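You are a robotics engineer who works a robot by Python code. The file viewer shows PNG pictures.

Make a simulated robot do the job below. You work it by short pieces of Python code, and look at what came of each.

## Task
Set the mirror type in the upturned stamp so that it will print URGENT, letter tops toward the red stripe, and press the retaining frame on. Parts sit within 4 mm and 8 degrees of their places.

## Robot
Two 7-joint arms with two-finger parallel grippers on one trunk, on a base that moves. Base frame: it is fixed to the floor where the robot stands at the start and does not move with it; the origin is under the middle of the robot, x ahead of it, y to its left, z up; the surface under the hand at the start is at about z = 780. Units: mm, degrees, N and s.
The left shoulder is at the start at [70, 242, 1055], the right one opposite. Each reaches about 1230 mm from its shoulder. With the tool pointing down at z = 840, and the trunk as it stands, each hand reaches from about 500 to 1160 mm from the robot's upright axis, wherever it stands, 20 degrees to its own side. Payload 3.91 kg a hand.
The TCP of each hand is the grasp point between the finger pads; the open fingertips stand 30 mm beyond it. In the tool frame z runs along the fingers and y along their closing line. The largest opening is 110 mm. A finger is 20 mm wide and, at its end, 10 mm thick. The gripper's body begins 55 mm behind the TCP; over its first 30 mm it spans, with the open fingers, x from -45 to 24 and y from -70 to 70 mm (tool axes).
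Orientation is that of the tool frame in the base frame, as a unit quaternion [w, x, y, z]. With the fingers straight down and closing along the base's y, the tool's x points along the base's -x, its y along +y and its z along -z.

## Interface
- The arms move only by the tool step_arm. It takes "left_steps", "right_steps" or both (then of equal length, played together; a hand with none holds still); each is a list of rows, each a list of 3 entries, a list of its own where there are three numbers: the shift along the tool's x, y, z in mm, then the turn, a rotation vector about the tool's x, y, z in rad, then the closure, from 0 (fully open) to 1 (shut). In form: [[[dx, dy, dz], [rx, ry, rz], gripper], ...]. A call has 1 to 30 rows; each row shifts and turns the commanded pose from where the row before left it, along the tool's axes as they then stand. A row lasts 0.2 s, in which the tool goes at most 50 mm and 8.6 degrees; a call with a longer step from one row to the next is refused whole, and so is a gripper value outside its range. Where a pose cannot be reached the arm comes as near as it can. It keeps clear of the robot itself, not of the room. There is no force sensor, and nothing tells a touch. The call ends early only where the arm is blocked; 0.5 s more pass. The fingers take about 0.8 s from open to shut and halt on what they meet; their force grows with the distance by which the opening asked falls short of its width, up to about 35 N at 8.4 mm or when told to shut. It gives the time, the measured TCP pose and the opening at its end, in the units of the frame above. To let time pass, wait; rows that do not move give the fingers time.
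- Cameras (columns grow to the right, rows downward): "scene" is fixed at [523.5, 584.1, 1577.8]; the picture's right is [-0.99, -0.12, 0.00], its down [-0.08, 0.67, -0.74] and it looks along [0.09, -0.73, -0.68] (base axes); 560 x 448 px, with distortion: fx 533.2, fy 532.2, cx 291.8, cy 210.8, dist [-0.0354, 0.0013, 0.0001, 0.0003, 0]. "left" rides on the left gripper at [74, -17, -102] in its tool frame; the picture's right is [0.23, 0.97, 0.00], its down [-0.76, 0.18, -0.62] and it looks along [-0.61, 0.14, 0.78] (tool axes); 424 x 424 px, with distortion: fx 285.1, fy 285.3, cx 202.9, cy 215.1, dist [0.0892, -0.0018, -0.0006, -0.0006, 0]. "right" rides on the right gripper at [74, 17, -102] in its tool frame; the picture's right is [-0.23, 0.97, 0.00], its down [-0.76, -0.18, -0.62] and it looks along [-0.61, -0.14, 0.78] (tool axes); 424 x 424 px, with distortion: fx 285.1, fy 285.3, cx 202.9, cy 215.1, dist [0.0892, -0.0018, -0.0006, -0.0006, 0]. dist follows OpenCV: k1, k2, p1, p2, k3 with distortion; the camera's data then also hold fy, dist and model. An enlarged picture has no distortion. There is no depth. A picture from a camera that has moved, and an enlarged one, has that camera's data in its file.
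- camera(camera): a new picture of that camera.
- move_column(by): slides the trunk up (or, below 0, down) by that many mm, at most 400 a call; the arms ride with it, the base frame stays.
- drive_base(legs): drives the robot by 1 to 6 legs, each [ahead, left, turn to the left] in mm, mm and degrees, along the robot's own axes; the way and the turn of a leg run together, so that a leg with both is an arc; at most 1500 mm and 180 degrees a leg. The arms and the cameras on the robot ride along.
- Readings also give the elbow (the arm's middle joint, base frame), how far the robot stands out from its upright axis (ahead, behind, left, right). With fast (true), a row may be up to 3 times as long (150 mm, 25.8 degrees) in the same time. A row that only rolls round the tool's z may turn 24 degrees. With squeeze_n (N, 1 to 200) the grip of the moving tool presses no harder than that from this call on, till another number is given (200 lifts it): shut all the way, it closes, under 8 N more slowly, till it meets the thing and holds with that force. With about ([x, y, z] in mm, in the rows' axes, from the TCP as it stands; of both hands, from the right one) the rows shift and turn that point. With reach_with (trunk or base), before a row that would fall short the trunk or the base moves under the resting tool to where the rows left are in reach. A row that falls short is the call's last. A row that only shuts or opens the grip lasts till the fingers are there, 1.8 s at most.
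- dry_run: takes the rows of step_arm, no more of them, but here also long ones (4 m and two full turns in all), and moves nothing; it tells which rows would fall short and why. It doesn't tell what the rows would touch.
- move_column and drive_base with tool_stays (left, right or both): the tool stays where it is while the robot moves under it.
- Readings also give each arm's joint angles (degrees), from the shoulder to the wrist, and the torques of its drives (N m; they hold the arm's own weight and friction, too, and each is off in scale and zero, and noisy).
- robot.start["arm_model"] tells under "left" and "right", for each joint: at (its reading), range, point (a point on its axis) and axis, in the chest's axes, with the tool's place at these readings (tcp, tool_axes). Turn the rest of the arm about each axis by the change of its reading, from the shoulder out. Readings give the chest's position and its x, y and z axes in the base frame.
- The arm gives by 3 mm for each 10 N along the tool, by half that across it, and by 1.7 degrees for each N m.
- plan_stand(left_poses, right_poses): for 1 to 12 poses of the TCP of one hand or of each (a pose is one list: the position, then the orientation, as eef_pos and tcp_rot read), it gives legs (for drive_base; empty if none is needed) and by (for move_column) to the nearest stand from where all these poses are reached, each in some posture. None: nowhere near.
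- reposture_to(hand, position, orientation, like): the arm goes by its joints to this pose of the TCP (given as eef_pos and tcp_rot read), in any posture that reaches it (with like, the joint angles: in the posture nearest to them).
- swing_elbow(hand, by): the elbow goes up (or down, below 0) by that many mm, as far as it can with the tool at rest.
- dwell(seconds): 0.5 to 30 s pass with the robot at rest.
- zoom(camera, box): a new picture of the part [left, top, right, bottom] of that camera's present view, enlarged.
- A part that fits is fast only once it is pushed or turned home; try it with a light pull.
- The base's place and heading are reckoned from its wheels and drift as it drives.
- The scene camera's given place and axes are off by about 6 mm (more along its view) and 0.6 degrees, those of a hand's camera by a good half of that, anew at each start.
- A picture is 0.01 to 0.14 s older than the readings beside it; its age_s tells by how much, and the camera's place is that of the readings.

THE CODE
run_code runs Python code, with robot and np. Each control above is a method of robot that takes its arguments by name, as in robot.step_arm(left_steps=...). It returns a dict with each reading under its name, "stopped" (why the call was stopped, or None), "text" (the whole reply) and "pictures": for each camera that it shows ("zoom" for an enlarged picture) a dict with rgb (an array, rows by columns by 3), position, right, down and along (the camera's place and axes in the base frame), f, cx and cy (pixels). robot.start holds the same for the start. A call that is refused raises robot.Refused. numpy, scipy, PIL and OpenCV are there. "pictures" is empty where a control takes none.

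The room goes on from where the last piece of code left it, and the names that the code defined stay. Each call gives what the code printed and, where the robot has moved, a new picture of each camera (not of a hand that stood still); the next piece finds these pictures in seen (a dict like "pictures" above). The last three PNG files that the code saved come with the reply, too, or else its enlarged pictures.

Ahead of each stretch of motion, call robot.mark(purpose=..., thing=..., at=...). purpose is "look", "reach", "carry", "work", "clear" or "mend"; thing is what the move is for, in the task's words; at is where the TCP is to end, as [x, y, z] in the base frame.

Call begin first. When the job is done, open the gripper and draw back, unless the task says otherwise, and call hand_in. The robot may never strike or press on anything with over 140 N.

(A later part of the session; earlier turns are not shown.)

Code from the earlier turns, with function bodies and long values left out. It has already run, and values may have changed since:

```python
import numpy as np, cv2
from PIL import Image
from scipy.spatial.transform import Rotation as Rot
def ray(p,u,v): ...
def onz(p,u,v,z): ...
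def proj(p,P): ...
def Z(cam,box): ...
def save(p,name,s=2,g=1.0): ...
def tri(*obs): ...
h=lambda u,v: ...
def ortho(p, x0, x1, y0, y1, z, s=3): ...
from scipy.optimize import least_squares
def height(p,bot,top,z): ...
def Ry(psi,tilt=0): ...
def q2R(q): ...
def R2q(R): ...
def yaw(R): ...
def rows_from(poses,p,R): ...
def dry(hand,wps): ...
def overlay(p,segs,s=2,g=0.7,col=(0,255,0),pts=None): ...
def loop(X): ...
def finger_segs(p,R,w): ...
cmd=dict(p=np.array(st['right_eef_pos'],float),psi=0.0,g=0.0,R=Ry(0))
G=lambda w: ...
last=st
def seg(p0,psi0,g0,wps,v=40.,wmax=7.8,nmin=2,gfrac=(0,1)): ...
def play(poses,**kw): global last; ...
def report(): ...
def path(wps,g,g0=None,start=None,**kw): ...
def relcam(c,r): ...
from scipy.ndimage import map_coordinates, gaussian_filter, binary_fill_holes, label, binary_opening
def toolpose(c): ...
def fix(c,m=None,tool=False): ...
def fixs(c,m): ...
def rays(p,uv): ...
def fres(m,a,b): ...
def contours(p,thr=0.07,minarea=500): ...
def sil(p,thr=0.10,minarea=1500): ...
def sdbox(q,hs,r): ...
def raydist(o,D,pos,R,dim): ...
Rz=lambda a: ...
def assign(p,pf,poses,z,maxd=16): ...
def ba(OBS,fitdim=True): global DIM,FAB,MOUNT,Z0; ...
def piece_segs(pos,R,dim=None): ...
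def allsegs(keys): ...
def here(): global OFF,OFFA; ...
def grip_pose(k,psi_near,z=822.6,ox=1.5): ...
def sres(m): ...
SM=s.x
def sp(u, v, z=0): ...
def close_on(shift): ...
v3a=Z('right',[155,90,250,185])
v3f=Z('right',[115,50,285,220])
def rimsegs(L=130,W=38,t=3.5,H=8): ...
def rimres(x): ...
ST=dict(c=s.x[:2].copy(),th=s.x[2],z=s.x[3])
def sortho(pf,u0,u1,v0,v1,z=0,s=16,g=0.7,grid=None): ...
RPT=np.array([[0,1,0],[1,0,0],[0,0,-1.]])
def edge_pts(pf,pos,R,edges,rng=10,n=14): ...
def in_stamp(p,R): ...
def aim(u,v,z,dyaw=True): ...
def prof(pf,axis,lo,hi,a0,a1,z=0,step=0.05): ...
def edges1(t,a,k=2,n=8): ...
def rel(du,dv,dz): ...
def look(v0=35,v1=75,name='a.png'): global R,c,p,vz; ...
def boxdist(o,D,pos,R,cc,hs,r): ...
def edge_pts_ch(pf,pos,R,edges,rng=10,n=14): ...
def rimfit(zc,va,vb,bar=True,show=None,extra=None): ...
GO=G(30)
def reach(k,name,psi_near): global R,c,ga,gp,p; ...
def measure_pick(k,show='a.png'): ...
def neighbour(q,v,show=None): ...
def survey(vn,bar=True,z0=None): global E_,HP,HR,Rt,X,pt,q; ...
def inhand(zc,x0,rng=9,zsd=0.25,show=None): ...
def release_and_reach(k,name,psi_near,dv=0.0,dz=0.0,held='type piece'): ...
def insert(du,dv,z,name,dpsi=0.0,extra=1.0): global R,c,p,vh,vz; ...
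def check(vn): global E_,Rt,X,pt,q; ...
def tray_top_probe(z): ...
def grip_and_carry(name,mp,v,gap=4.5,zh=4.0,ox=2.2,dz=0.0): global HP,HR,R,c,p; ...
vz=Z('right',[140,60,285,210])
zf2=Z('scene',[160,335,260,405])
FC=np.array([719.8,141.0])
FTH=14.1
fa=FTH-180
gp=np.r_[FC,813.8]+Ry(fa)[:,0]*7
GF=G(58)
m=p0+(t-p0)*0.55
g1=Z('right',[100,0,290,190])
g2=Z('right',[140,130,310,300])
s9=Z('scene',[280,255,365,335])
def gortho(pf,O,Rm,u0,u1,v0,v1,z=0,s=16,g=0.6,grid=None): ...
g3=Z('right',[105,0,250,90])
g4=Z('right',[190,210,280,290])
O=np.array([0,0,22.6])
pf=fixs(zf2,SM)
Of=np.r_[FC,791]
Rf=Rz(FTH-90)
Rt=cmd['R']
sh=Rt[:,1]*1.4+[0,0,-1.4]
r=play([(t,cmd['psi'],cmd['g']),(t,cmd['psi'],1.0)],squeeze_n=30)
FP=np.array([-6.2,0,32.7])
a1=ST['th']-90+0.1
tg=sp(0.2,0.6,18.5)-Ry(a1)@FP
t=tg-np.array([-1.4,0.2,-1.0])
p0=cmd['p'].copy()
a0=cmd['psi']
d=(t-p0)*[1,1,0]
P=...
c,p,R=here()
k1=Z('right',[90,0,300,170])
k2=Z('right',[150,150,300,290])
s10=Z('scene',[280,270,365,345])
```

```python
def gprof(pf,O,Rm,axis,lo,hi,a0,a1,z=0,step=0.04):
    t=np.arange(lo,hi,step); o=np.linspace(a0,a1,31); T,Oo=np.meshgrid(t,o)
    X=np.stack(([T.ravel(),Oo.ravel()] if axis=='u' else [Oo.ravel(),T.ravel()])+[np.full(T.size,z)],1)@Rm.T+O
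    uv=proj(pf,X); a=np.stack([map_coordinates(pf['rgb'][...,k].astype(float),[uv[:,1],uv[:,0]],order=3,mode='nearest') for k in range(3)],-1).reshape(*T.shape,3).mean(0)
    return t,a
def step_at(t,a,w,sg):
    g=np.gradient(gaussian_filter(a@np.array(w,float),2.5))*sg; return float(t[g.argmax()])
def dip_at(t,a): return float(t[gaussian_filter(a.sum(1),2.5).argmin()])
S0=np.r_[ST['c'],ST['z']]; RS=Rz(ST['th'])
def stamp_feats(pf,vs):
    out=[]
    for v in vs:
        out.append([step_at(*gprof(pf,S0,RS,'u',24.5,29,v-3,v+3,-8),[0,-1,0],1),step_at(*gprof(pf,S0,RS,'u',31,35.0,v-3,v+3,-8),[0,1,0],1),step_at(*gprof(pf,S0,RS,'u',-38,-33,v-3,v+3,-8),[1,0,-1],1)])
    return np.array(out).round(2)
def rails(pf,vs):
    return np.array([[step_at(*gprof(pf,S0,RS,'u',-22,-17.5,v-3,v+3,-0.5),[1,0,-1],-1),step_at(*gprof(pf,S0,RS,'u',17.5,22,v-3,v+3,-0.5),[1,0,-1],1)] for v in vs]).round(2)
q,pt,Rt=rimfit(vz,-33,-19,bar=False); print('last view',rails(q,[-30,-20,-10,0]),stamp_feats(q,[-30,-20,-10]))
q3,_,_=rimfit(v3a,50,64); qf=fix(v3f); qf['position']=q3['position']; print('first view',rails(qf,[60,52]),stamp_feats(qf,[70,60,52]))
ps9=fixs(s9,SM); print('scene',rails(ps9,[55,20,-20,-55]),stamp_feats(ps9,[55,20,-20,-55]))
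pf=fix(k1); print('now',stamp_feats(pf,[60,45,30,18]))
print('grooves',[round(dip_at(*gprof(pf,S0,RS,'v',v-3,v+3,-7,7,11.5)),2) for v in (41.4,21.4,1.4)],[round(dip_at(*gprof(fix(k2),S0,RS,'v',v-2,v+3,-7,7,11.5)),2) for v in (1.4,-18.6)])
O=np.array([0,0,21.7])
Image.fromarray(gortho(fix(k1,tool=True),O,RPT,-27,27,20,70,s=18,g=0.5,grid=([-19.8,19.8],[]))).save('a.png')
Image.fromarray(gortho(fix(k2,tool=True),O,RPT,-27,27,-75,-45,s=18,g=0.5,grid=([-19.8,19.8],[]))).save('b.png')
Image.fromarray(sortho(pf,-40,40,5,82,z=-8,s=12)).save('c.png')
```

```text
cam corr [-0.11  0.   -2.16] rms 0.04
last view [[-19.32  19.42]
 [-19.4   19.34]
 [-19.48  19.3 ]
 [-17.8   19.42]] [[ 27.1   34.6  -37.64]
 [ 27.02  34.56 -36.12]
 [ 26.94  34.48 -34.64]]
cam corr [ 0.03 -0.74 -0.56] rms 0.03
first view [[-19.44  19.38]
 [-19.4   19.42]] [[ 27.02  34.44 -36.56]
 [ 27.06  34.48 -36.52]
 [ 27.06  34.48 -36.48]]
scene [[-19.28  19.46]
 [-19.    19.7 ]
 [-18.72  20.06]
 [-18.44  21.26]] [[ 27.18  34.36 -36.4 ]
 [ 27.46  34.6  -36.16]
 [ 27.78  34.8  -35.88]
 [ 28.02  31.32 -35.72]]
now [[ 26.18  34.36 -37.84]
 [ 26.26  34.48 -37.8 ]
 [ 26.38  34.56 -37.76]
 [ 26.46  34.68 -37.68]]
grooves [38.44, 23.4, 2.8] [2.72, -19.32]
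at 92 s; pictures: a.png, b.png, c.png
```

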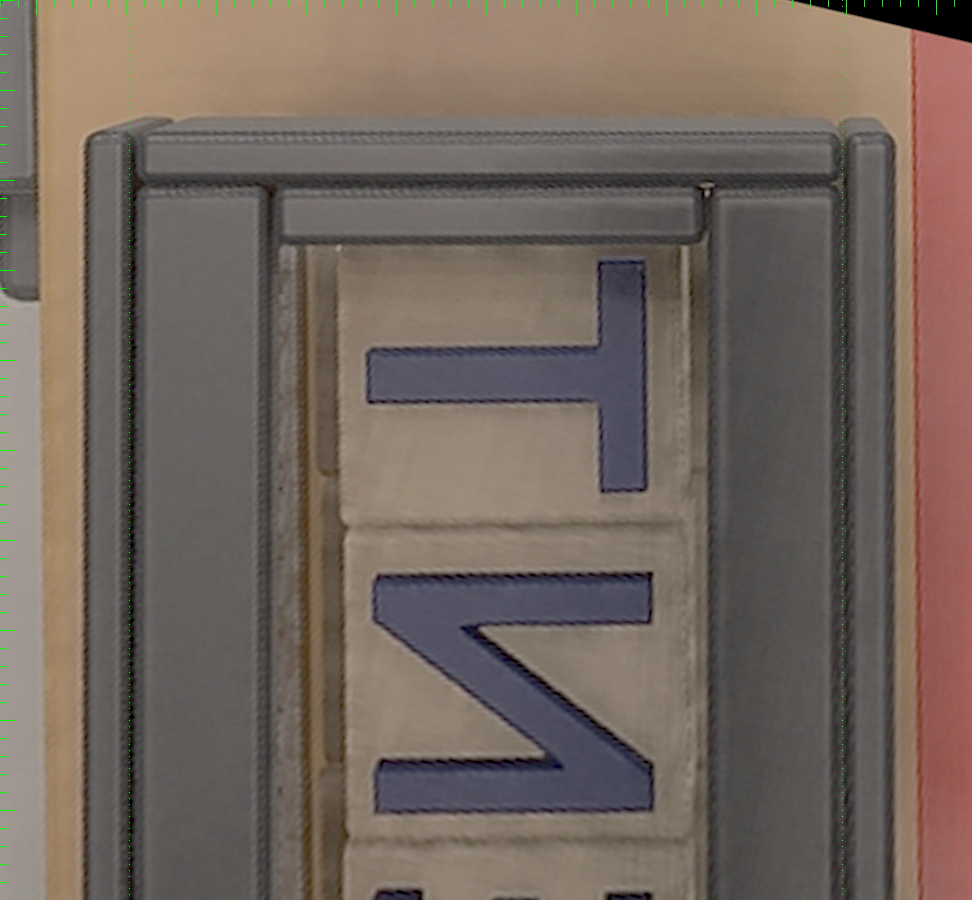

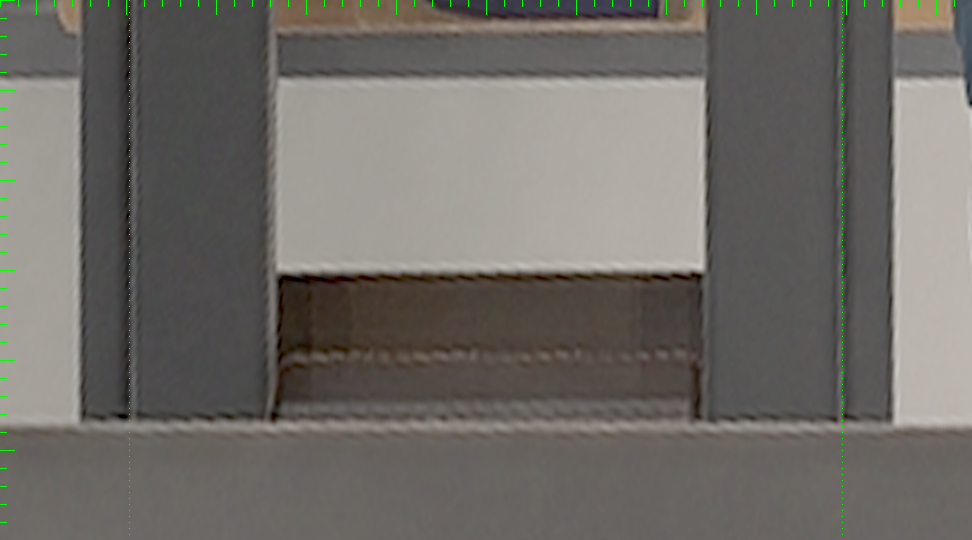

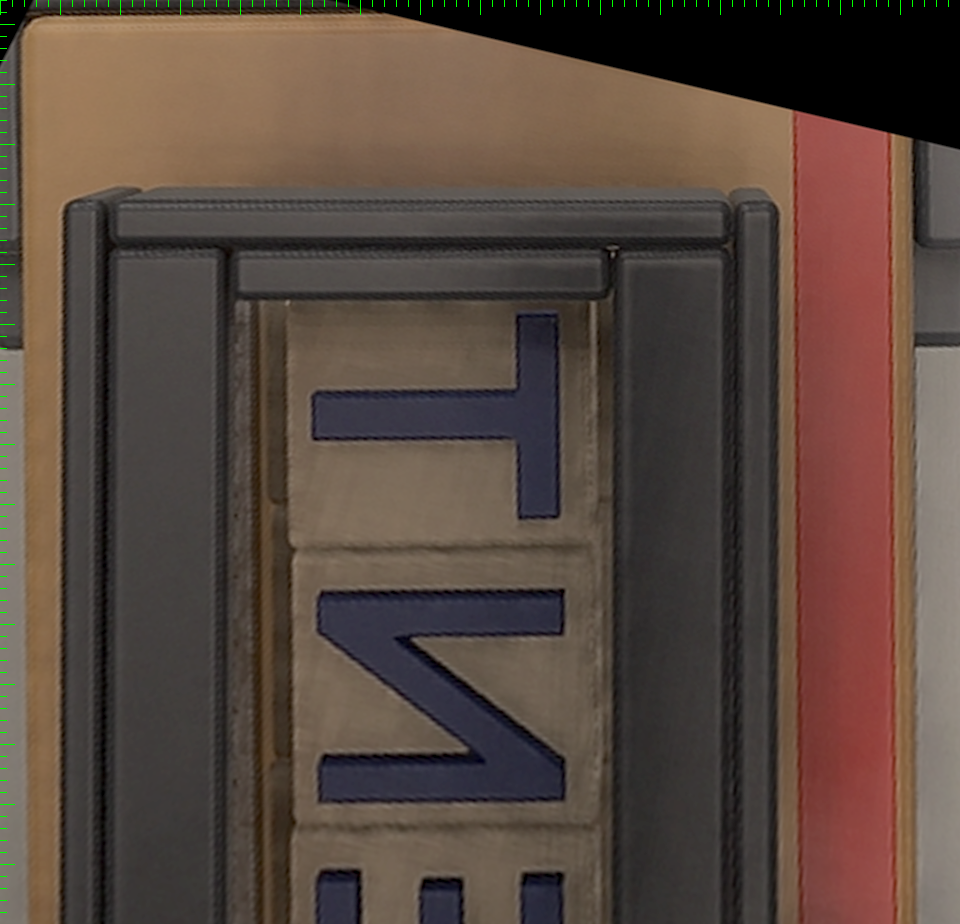

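```python
def linefit(items,O,Rm,prior,x0=None,iters=2):
    """items: (picture, axis, nominal, z, centre along, half length, weights, sign or 0 for a dark line, search). Fits the object's pose."""
    x=np.zeros(6) if x0 is None else np.array(x0,float)
    pose=lambda y:(O+Rm@y[:3],Rm@Rot.from_rotvec(np.radians(y[3:])).as_matrix())
    for it in range(iters):
        Oo,Ro=pose(x); obs=[]
        for pf,ax,nom,z,ca,hl,w,sg,sr in items:
            sr=sr if it==0 else min(sr,0.8)
            t,a=gprof(pf,Oo,Ro,ax,nom-sr,nom+sr,ca-hl,ca+hl,z); e=step_at(t,a,w,sg) if sg else dip_at(t,a)
            X=Oo+Ro@(np.array([e,ca,z]) if ax=='u' else np.array([ca,e,z])); obs.append((pf['position'],X-pf['position'],ax,nom,z))
        def f(y):
            Oo,Ro=pose(y); r=[]
            for o,d,ax,nom,z in obs:
                o=Ro.T@(o-Oo); d=Ro.T@d; X=o+d*(z-o[2])/d[2]; r.append(X[0 if ax=='u' else 1]-nom)
            return np.r_[np.array(r)/0.1,y/np.array(prior)]
        s=least_squares(f,x,loss='soft_l1'); x=s.x
    print(x.round(2),'res',(s.fun[:-6]*0.1).round(2)); return pose(x)
RG=[1,-1,0]; RBW=[1,0,-1]; LUM=[1,1,1]; RED=[1,0,0]
print('ref',[[round(step_at(*gprof(pf_,S0,RS,'u',a_,b_,v-3,v+3,-8),RG,sg),2) for a_,b_,sg in ((24.5,29,1),(31,36,-1))] for pf_,v in ((qf,60),(qf,52),(q,-30),(q,-20))])
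def stamp_pose(k1,k2):
    a,b=fix(k1),fix(k2)
    it=[(a,'u',27.0,-8,v,3,RG,1,2.0) for v in (66,50,35,20)]+[(a,'u',34.6,-8,v,3,RG,-1,1.5) for v in (62,40,20)]+[(a,'u',-36.5,-8,v,3,RBW,1,2.5) for v in (48,35,22)]
    it+=[(a,'v',44.3,14,7.3,0.8,RED,-1,2.5),(a,'v',49.9,14,-2,4,RED,-1,2.5),(a,'v',24.3,14,0,5,RED,-1,2.5),(a,'v',4.3,14,0,5,RED,-1,2.5),(b,'v',4.3,14,0,5,RED,-1,2.2),(b,'v',-35.7,14,0,5,RED,-1,1.6)]
    return linefit(it,S0,RS,[2,2,2,0.15,0.15,1],x0=[0,1.0,1.5,0,0,0.3],iters=3)
def frame_pose(k1,k2,x0=None):
    a,b=fix(k1,tool=True),fix(k2,tool=True)
    it=[(a,'u',-19.8,10.7,v,3,LUM,0,1) for v in (60,40,20)]+[(b,'u',-19.8,10.7,v,3,LUM,0,1) for v in (-30,-55)]
    it+=[(a,'u',22.7,10.4,v,3,RED,1,1) for v in (62,45,25)]+[(a,'u',-22.7,10.6,v,3,RED,-1,1) for v in (62,45,25)]+[(b,'u',22.7,10.4,-54,3,RED,1,1),(b,'u',-22.7,10.6,-54,3,RED,-1,1)]
    it+=[(a,'v',65.8,10.7,u,3,LUM,0,1.2) for u in (-15,0,15)]+[(b,'v',-65.8,0.3,0,6,RED,1,2.0)]
    return linefit(it,FP,RPT,[2,2,1,0.3,0.2,1],x0=x0,iters=3)
def frame_vs_stamp():
    global Os,Rs_,Of,Rf
    Os,Rs_=stamp_pose(k1,k2); Of,Rf=frame_pose(k1,k2); pt,Rt=toolpose(k1)
    X=Rs_.T@(pt+Rt@Of-Os); e=np.degrees(Rot.from_matrix(Rs_.T@Rt@Rf).as_rotvec()); print('frame in stamp',X.round(2),e.round(2)); return X,e
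X,e=frame_vs_stamp()
```

```text
ref [[27.06, 35.16], [27.06, 35.16], [27.1, 35.16], [27.02, 35.08]]
[-0.4   0.77  2.09  0.03 -0.04  0.46] res [-0.11 -0.11 -0.16 -0.12  0.33  0.32  0.32  0.01  0.01  0.   -0.03  0.05
 -0.03  0.02 -0.02  0.02]
[ 0.02  0.2   0.05 -0.16  0.   -0.09] res [-0.04 -0.08 -0.08 -0.08 -0.12 -0.   -0.   -0.    0.08  0.08  0.08  0.04
  0.12 -0.09 -0.01  0.11  0.01]
frame in stamp [-0.11 -0.39 17.98] [-0.36  0.21 -0.62]
at 92 s; pictures: none, as the robot has not moved
```

```python
def stamp_pose(k1,k2,x0=[-0.4,0.8,1.5,0,0,0.4]):
    a,b=fix(k1),fix(k2)
    it=[(a,'u',27.06,-8,v,3,RG,1,1.8) for v in (66,50,35,22)]+[(a,'u',35.12,-8,v,3,RG,-1,1.5) for v in (62,40,22)]+[(a,'u',-36.5,-8,v,3,RBW,1,2.5) for v in (48,35,22)]
    it+=[(a,'v',44.3,14,7.3,0.8,RED,-1,2.5),(a,'v',49.9,14,-2,4,RED,-1,2.5),(a,'v',24.3,14,0,5,RED,-1,2.5),(a,'v',4.3,14,0,5,RED,-1,2.5),(b,'v',4.3,14,0,5,RED,-1,2.2),(b,'v',-35.7,14,0,5,RED,-1,1.6)]
    return linefit(it,S0,RS,[2,2,2,0.15,0.15,1],x0=x0,iters=3)
X,e=frame_vs_stamp()
p0=cmd['p'].copy(); a0=cmd['psi']; dv=0.35-X[1]; du=-X[0]; dz=2.0-X[2]; da=-e[2]
robot.mark(purpose='carry',thing='retaining frame',at=(p+rel(du,dv,dz-10)).tolist())
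play([(p0+rel(du*f,dv*f,dz*g),a0+da*f,1) for f,g in ((0.6,0.12),(1,0.38),(1,0.68),(1,0.9),(1,1))]); c,p,R=here()
k1=Z('right',[90,0,300,170]); k2=Z('right',[150,150,300,290])
X,e=frame_vs_stamp()
save(k1,'a.png',2,0.6); save(k2,'b.png',2,0.6); s11=Z('scene',[295,295,350,340]); save(s11,'c.png',2,0.6)
```

```text
[-0.55  0.56  1.76 -0.15 -0.03  0.44] res [ 0.   -0.04 -0.04 -0.04  0.    0.    0.01  0.03  0.03  0.03  0.04  0.08
 -0.   -0.04 -0.04 -0.02]
[ 0.02  0.2   0.05 -0.16  0.   -0.09] res [-0.04 -0.08 -0.08 -0.08 -0.12 -0.   -0.   -0.    0.08  0.08  0.08  0.04
  0.12 -0.09 -0.01  0.11  0.01]
frame in stamp [ 0.05 -0.24 18.31] [-0.18  0.21 -0.6 ]
t 92.9 pos [559.3, 44.2, 920.9] err [-1.18  0.74  1.22] rot err [-0.18  0.14 -0.2 ] w 44.7 q [102.7, 27.1, -95.1, 123.3, -80.5, 84.7, -9.0] chest [11.0, 2.0, 1051.9] base [2.5, -2.1, -0.1]
true tool [559.78  44.63 921.07] off [-0.71  1.17  1.39] rot [-0.28  0.13 -0.28]
[ 1.27  0.85  2.16 -0.14 -0.03  0.4 ] res [-0.01 -0.   -0.04 -0.04 -0.    0.    0.01  0.02  0.03  0.03  0.05  0.09
  0.   -0.04 -0.08 -0.01]
[-0.11  0.44 -0.61  0.67  0.03 -0.24] res [-0.03 -0.07 -0.11 -0.19 -0.23 -0.03  0.01  0.06  0.09  0.09  0.05  0.4
  0.05 -0.13 -0.05  0.12  0.05]
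frame in stamp [-0.4   1.41  1.84] [ 0.57  0.26 -0.23]
at 93 s; pictures: scene, right, a.png, b.png, c.png
```

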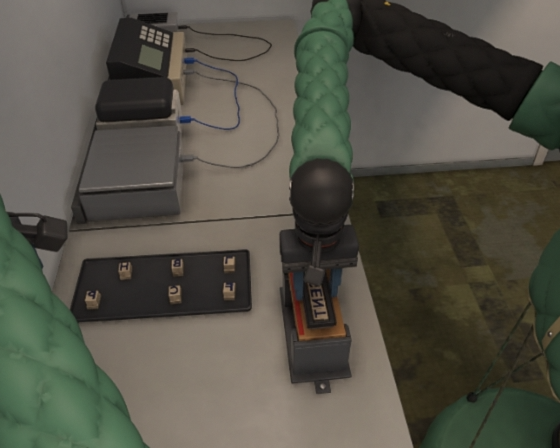

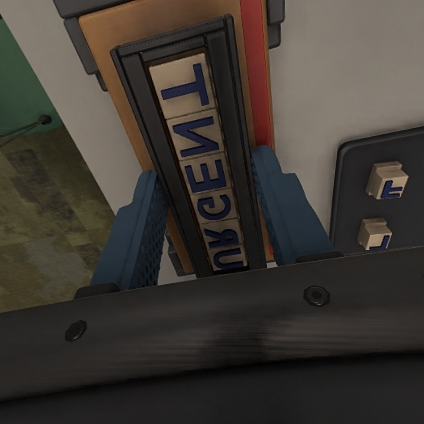

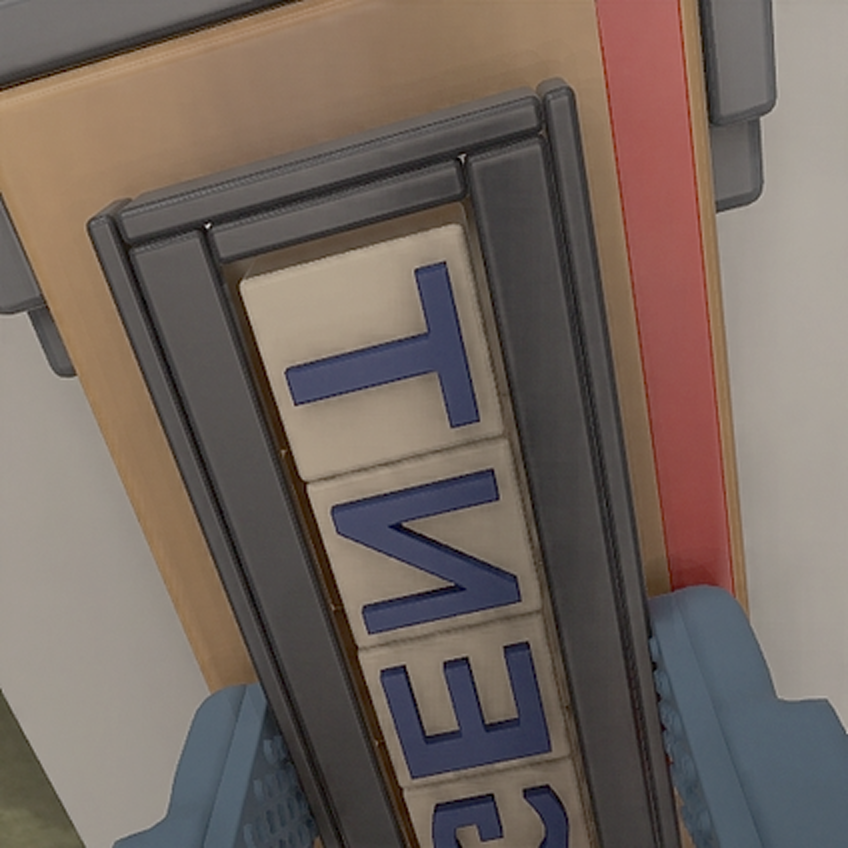

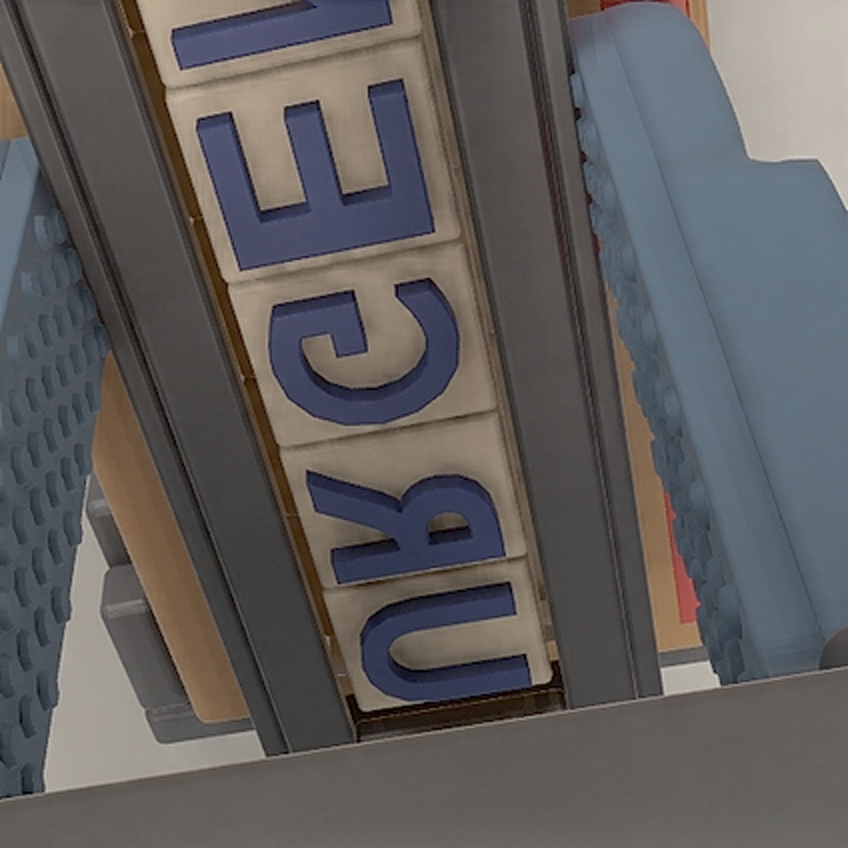

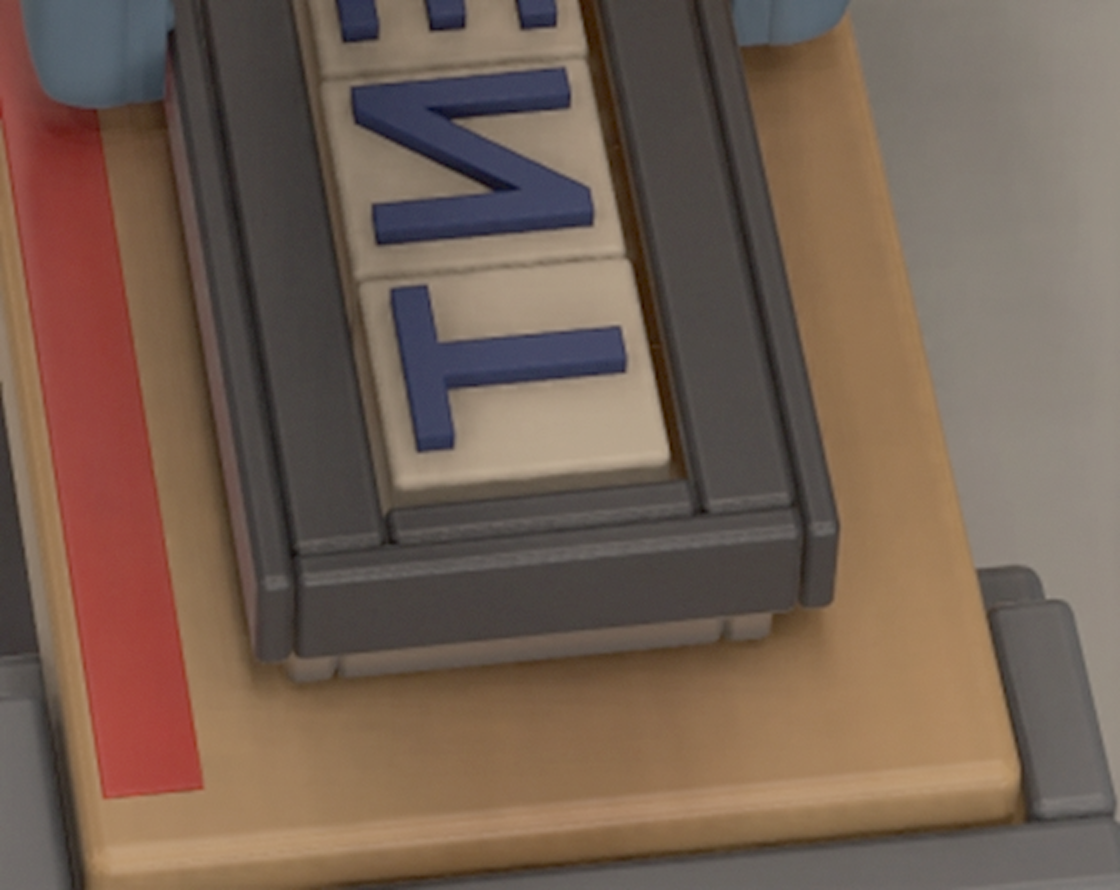

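```python
Of0=FP+RPT@np.array([0.02,0.2,0.05]); Rf0=RPT@Rot.from_rotvec(np.radians([-0.16,0,-0.09])).as_matrix()
def frame_now():
    Os,Rs_=stamp_pose(k1,k2,x0=[0.3,0.8,1.8,0,0,0.4]); pt,Rt=toolpose(k1)
    X=Rs_.T@(pt+Rt@Of0-Os); e=np.degrees(Rot.from_matrix(Rs_.T@Rt@Rf0).as_rotvec()); print('frame in stamp',X.round(2),e.round(2)); return X,e
X,e=frame_now()
p0=cmd['p'].copy(); a0=cmd['psi']; dv=-X[1]; du=-X[0]; dz=-2.0-X[2]; da=-e[2]
play([(p0+rel(du*f,dv*f,dz*g),a0+da*f,1) for f,g in ((1,0.05),(1,0.25),(1,0.6),(1,1))]); c,p,R=here()
k1=Z('right',[90,0,300,170]); k2=Z('right',[150,150,300,290])
X,e=frame_now()
save(k1,'a.png',2,0.6); save(k2,'b.png',2,0.6); s11=Z('scene',[295,295,350,340]); save(s11,'c.png',2,0.6); print(last['right_joint torques'])
```

```text
[ 1.29  0.86  2.16 -0.12 -0.03  0.43] res [-0.02  0.01 -0.04 -0.01  0.01 -0.   -0.01  0.01  0.04  0.03  0.03  0.12
 -0.   -0.04 -0.08 -0.  ]
frame in stamp [-0.28  1.16  2.5 ] [-0.28  0.23 -0.11]
t 94.1 pos [560.1, 41.4, 918.6] err [-0.93 -1.    3.42] rot err [0.48 0.06 0.01] w 44.7 q [102.3, 27.5, -95.0, 123.6, -81.1, 84.1, -9.5] chest [10.6, 1.7, 1052.0] base [2.5, -2.1, -0.1]
true tool [559.25  43.37 918.51] off [-1.78  0.97  3.33] rot [0.52 0.02 0.04]
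[ 0.44  1.42  2.51 -0.08 -0.03  0.46] res [-0.01 -0.05 -0.05 -0.    0.03 -0.   -0.    0.02  0.03  0.03  0.06  0.1
 -0.02 -0.07 -0.07  0.01]
frame in stamp [-0.03 -0.06 -0.49] [ 0.43 -0.08  0.3 ]
[37.73, -8.54, 14.15, 2.34, 0.4, -0.05, -0.02]
at 94 s; pictures: scene, a.png, b.png, c.png
```

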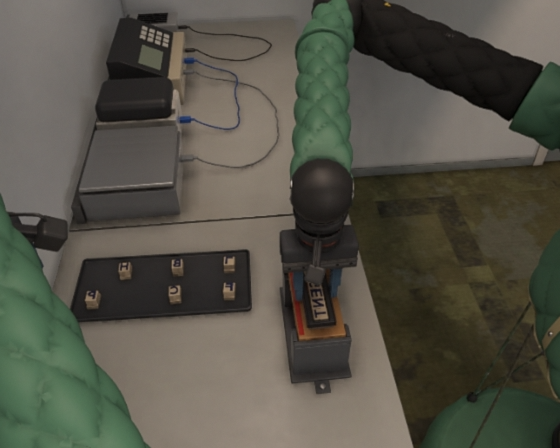

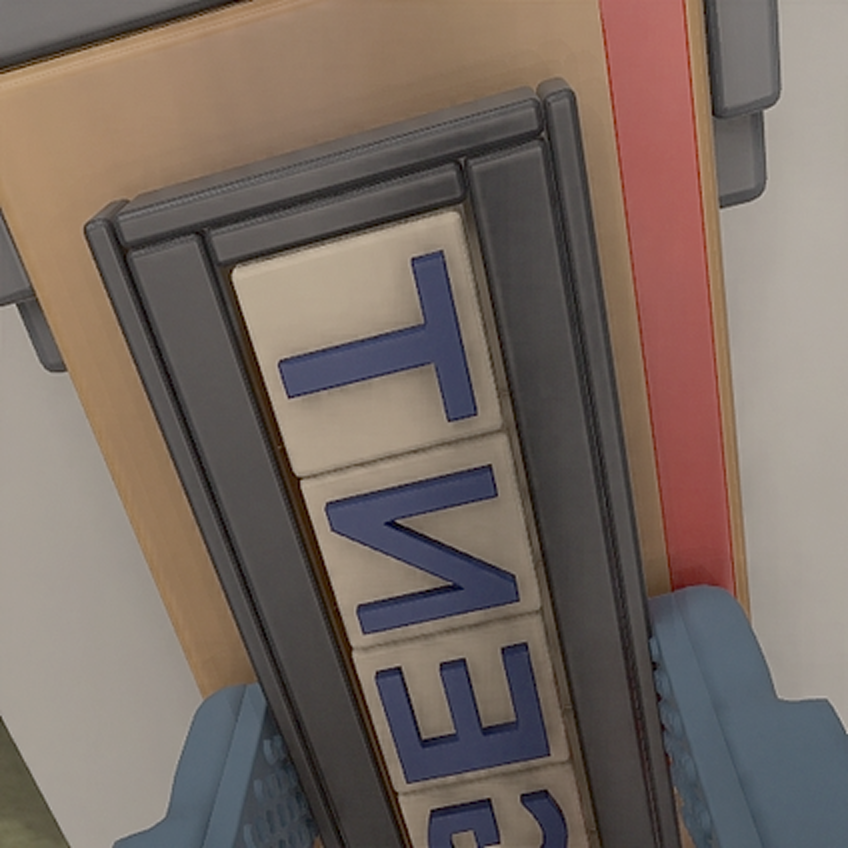

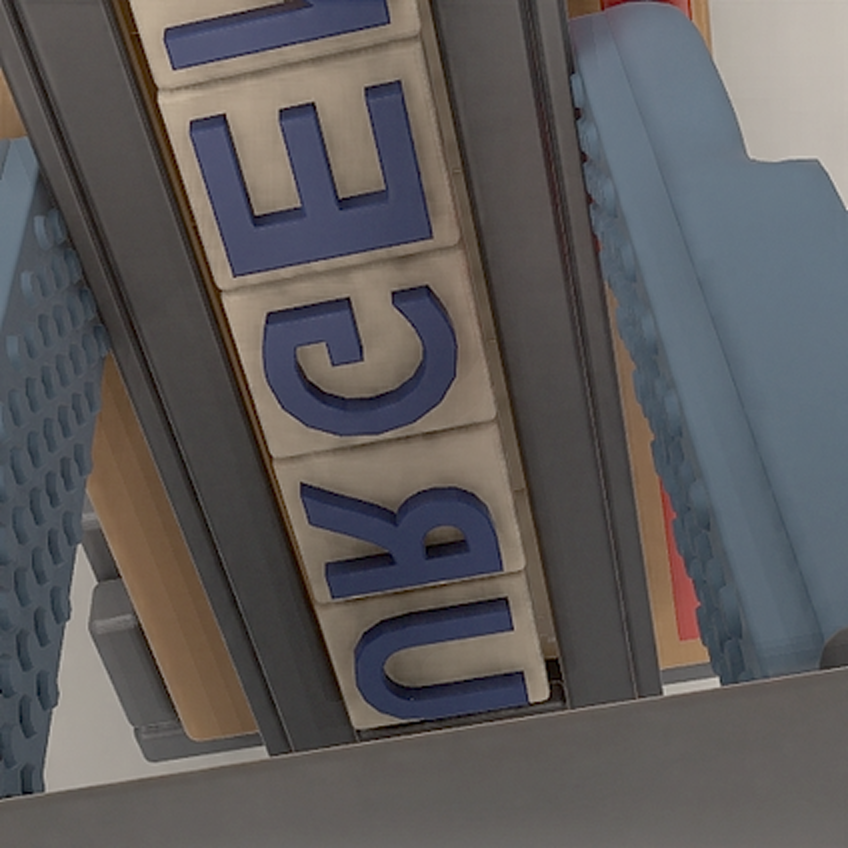

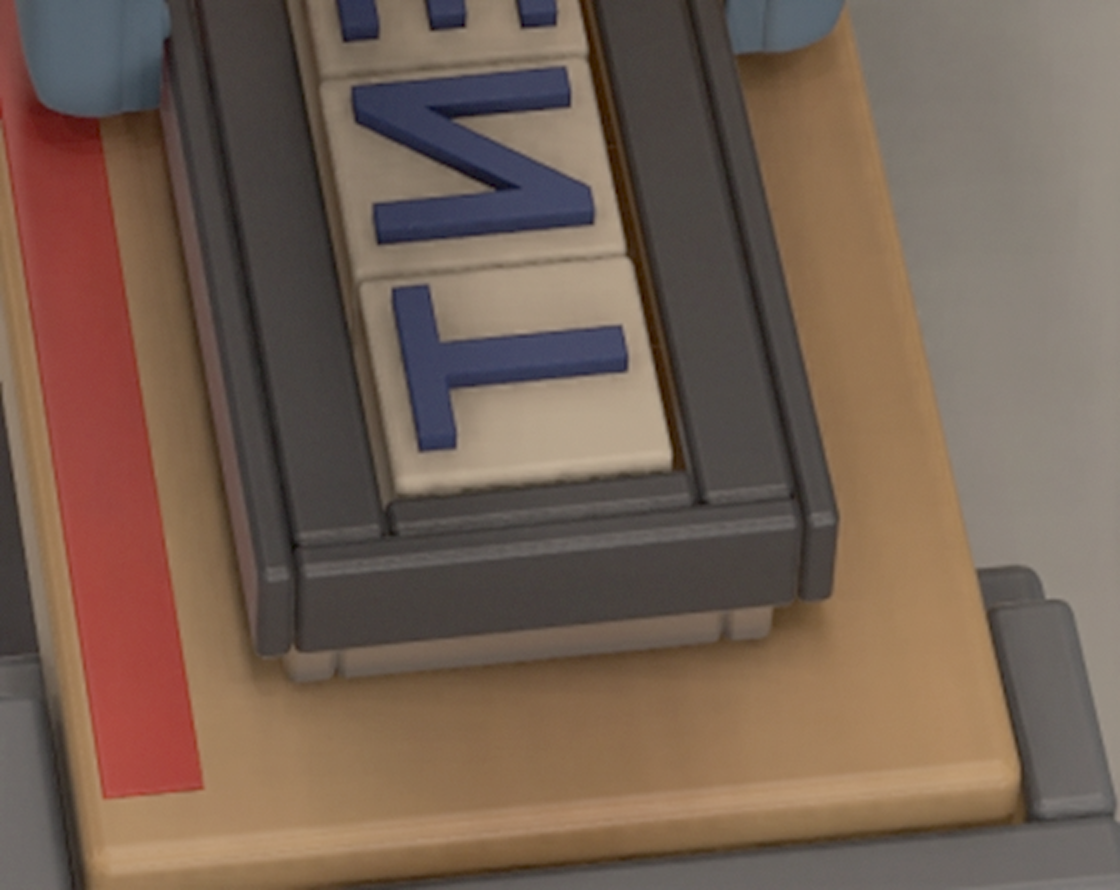

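```python
def frame_pose(k1,k2,x0=None):
    a,b=fix(k1,tool=True),fix(k2,tool=True)
    it=[(a,'u',-19.86,10.7,v,3,LUM,0,1) for v in (60,40,20)]+[(b,'u',-19.9,10.7,v,3,LUM,0,1) for v in (-30,-55)]
    it+=[(a,'u',22.7,10.4,v,3,RED,1,1) for v in (62,45,25)]+[(a,'u',-22.62,10.6,v,3,RED,-1,1) for v in (62,45,25)]+[(b,'u',22.74,10.4,-54,3,RED,1,1),(b,'u',-22.58,10.6,-54,3,RED,-1,1)]
    it+=[(a,'v',65.8,10.7,u,3,LUM,0,1.2) for u in (-15,0,15)]
    return linefit(it,Of0,Rf0,[0.3,0.5,0.3,1,0.1,0.5],x0=x0,iters=3)
Of,Rf=frame_pose(k1,k2); Os,Rs_=stamp_pose(k1,k2,x0=[0.3,0.8,1.8,0,0,0.4]); pt,Rt=toolpose(k1)
for nm,v in (('near',65.8),('mid',0),('far',-65.8)):
    print(nm,(Rs_.T@(pt+Rt@(Of+Rf@np.array([0,v,0]))-Os)).round(2))
k3=Z('right',[110,5,250,100]); pf=fix(k3)
Image.fromarray(gortho(pf,Os,Rs_,-26,26,38,72,z=11.2,s=20,g=0.5,grid=([-19.4,19.4,-11,11],[65.4,61.4]))).save('a.png')
k4=Z('right',[195,225,270,285]); save(k4,'b.png',2,0.5)
```

```text
[-0.01  0.15 -0.08  1.09  0.    0.03] res [ 0.    0.   -0.04  0.   -0.04  0.04  0.   -0.04  0.01  0.    0.   -0.02
  0.08 -0.05 -0.01  0.07]
[ 0.44  1.42  2.51 -0.08 -0.03  0.46] res [-0.01 -0.05 -0.05 -0.    0.03 -0.   -0.    0.02  0.03  0.03  0.06  0.1
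 -0.02 -0.07 -0.07  0.01]
near [-0.42 65.86  1.18]
mid [-0.04  0.08 -0.56]
far [  0.33 -65.69  -2.31]
at 94 s; pictures: a.png, b.png
```

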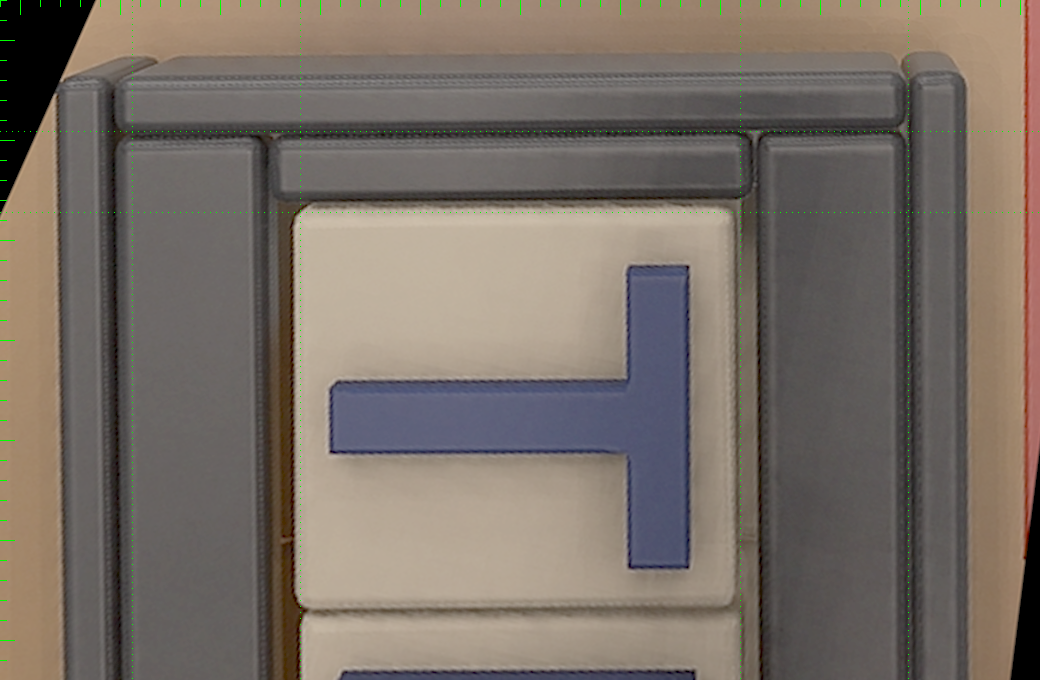

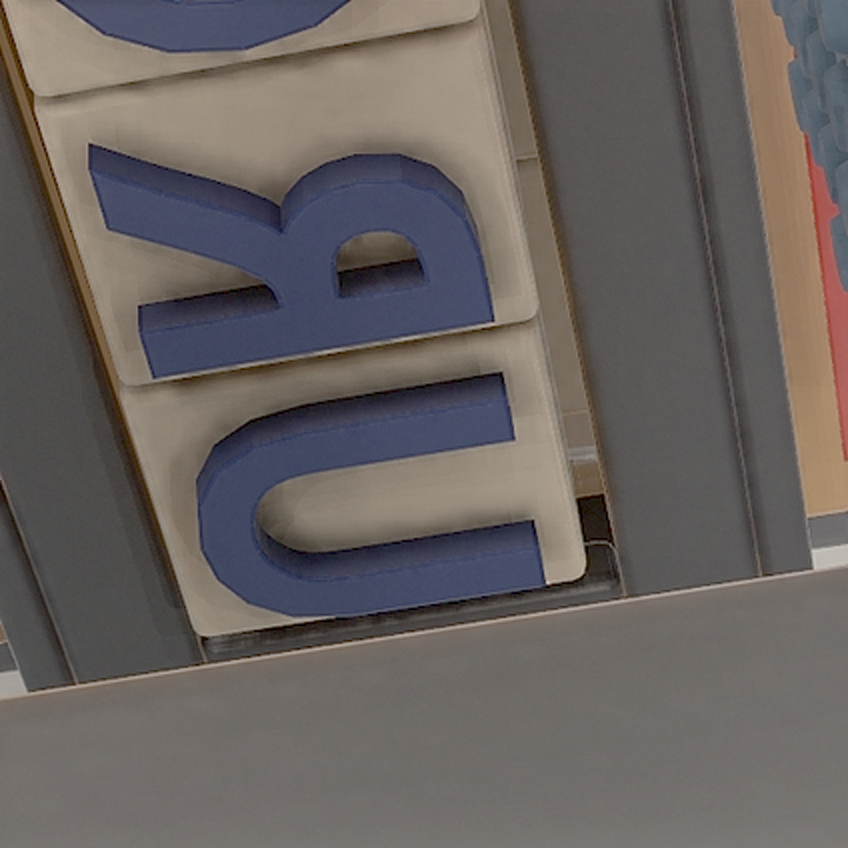

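```python
p0=cmd['p'].copy(); a0=cmd['psi']
robot.mark(purpose='work',thing='retaining frame',at=(p+rel(0,0,-7)).tolist())
W=[(0.1,0.2,1.5,-0.2),(0.1,0.3,2.0,-0.4),(0.1,0.3,0.8,-0.4),(0.1,0.3,-1.0,-0.4),(0.1,0.3,-2.2,-0.4)]
play([(p0+rel(*w[:3]),a0+w[3],1) for w in W]); c,p,R=here()
def frame_report():
    global k1,k2,Of,Rf,Os,Rs_,pt,Rt,s11
    k1=Z('right',[80,0,300,170]); k2=Z('right',[150,150,300,290])
    Of,Rf=frame_pose(k1,k2); Os,Rs_=stamp_pose(k1,k2,x0=[0.3,0.8,1.8,0,0,0.4]); pt,Rt=toolpose(k1)
    for nm,v in (('near',65.8),('mid',0),('far',-65.8)):
        print(nm,(Rs_.T@(pt+Rt@(Of+Rf@np.array([0,v,0]))-Os)).round(2))
    print(last['right_joint torques'])
    save(k1,'a.png',2,0.6); save(k2,'b.png',2,0.6); s11=Z('scene',[295,295,350,340]); save(s11,'c.png',2,0.6)
frame_report()
```

```text
t 95.4 pos [559.4, 42.0, 913.1] err [-1.66 -0.71  0.12] rot err [-0.07 -0.09 -0.07] w 44.7 q [102.2, 27.3, -95.4, 123.6, -81.5, 84.3, -8.8] chest [11.0, 2.0, 1051.9] base [2.5, -2.1, -0.1]
true tool [559.07  42.88 913.08] off [-1.98  0.16  0.1 ] rot [-0.14  0.05 -0.02]
[-0.01  0.2  -0.1   1.22  0.    0.03] res [ 0.01  0.   -0.04 -0.   -0.05  0.03 -0.01 -0.01  0.01  0.01  0.   -0.03
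  0.11 -0.06 -0.02  0.11]
[ 0.28  0.32  2.02 -0.1  -0.04  0.34] res [ 0.01 -0.03 -0.04 -0.04  0.01  0.   -0.    0.01  0.05  0.04  0.09  0.13
 -0.03 -0.07 -0.11  0.01]
near [-0.31 66.25 -4.26]
mid [-0.33  0.47 -5.46]
far [ -0.36 -65.32  -6.66]
[41.53, -7.16, 15.77, 2.13, 0.24, 0.13, 0.04]
at 95 s; pictures: scene, right, a.png, b.png, c.png
```

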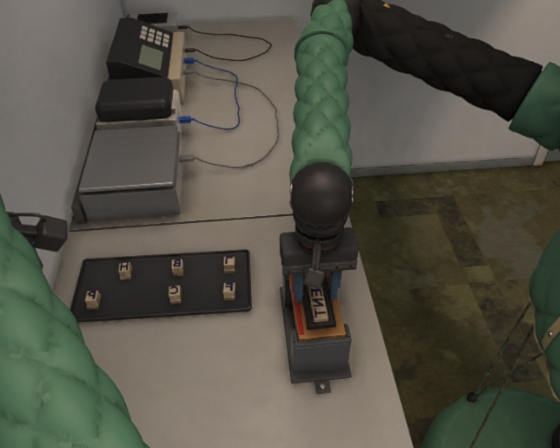

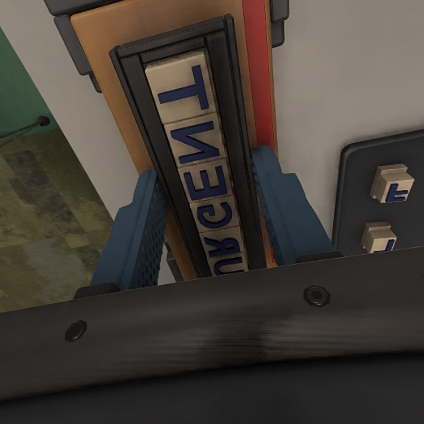

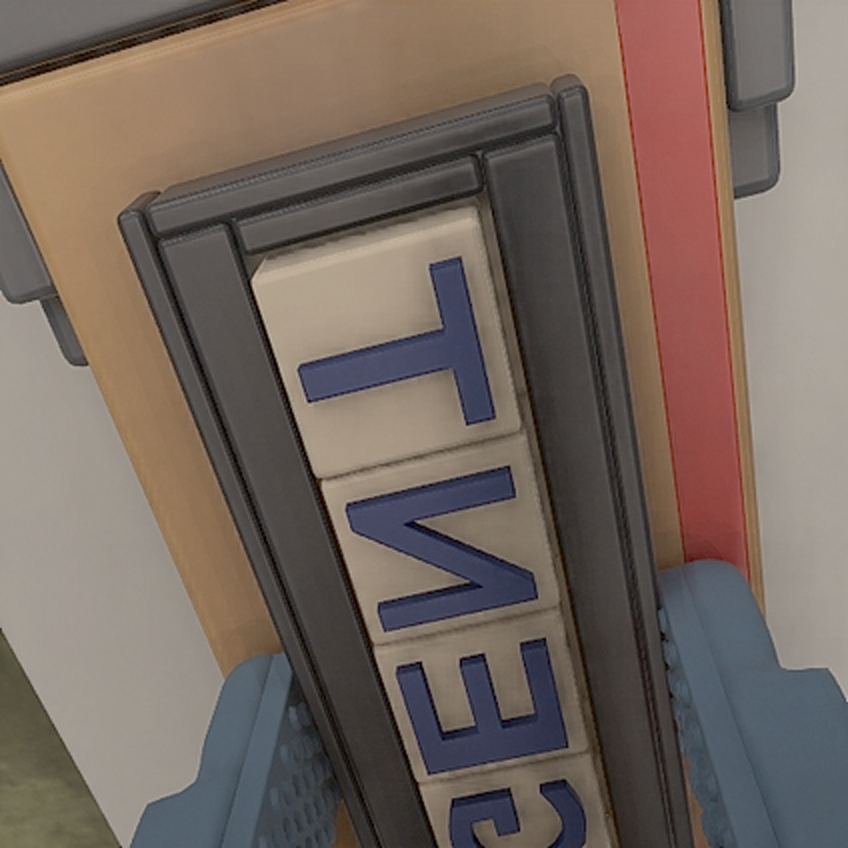

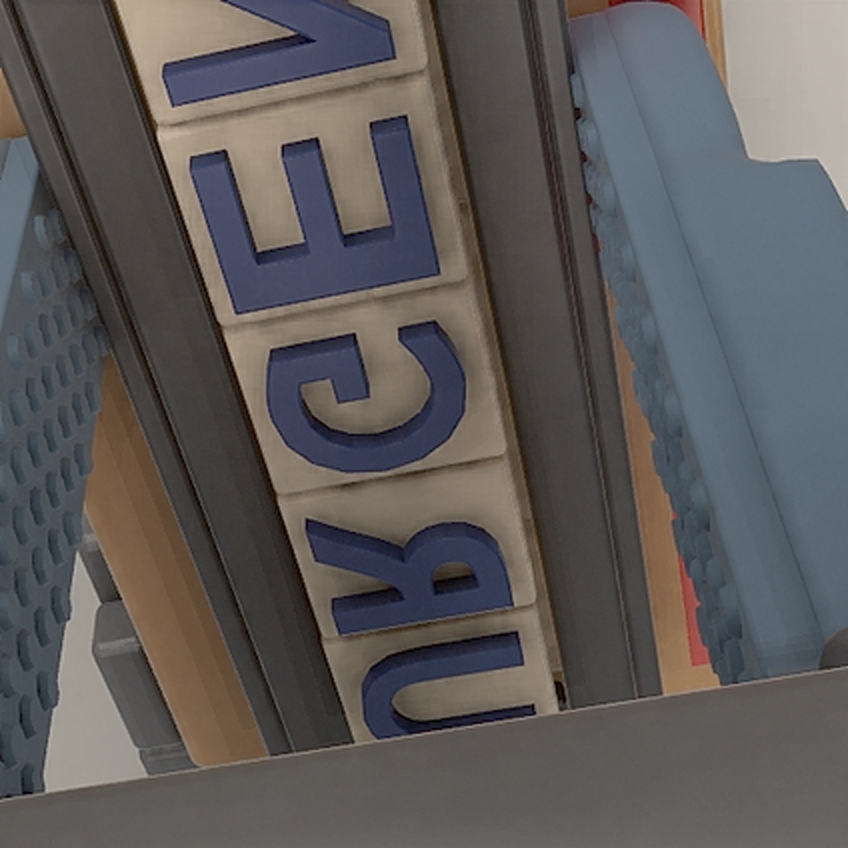

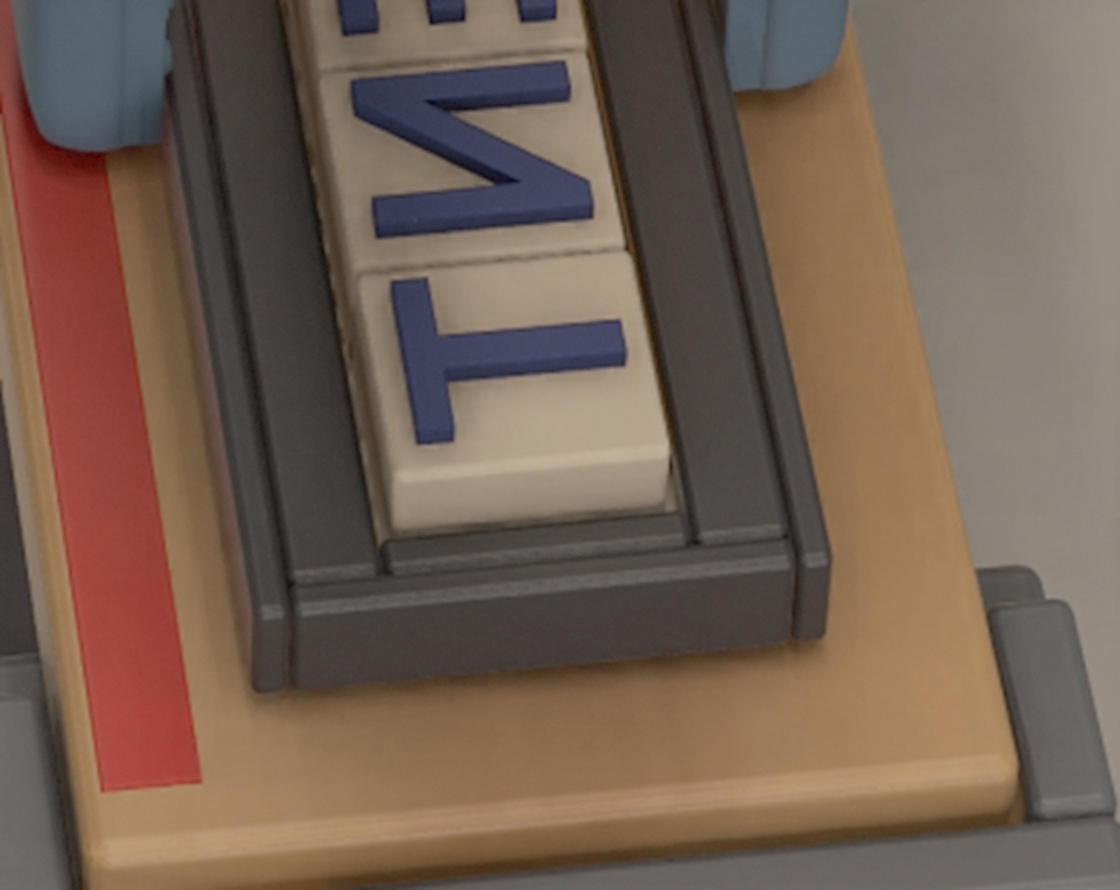

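```python
p0=cmd['p'].copy(); a0=cmd['psi']; PB=p0.copy()
robot.mark(purpose='work',thing='retaining frame',at=(p+rel(0,0,-2.5)).tolist())
play([(p0+rel(0.15,0,-z_),a0,1) for z_ in (1.5,3.5,5.5,7.5,9)]); c,p,R=here()
frame_report()
```

```text
t 96.5 pos [558.5, 42.5, 912.4] err [-2.7  -0.25  8.42] rot err [-0.51 -0.47 -0.07] w 44.7 q [102.6, 27.0, -96.1, 123.5, -81.6, 84.1, -8.8] chest [8.9, 1.7, 1052.2] base [2.5, -2.1, -0.1]
true tool [558.36  44.79 910.98] off [-2.84  2.04  7.  ] rot [-0.36 -0.32  0.  ]
[-0.01  0.15 -0.05  0.79  0.    0.05] res [ 0.01  0.   -0.04 -0.   -0.04  0.02  0.02 -0.03  0.    0.    0.   -0.02
  0.08 -0.07  0.    0.08]
[-0.21  1.57  1.24 -0.65 -0.03  0.29] res [-0.   -0.04 -0.03 -0.02  0.04  0.01 -0.02 -0.05  0.04  0.08 -0.05  0.03
 -0.01  0.1   0.06 -0.27]
near [ 1.000e-02  6.686e+01 -5.700e+00]
mid [ 0.1   1.06 -6.68]
far [  0.19 -64.73  -7.66]
[30.21, -8.02, 6.73, 5.24, 0.95, -0.25, 0.08]
at 97 s; pictures: scene, a.png, b.png, c.png
```

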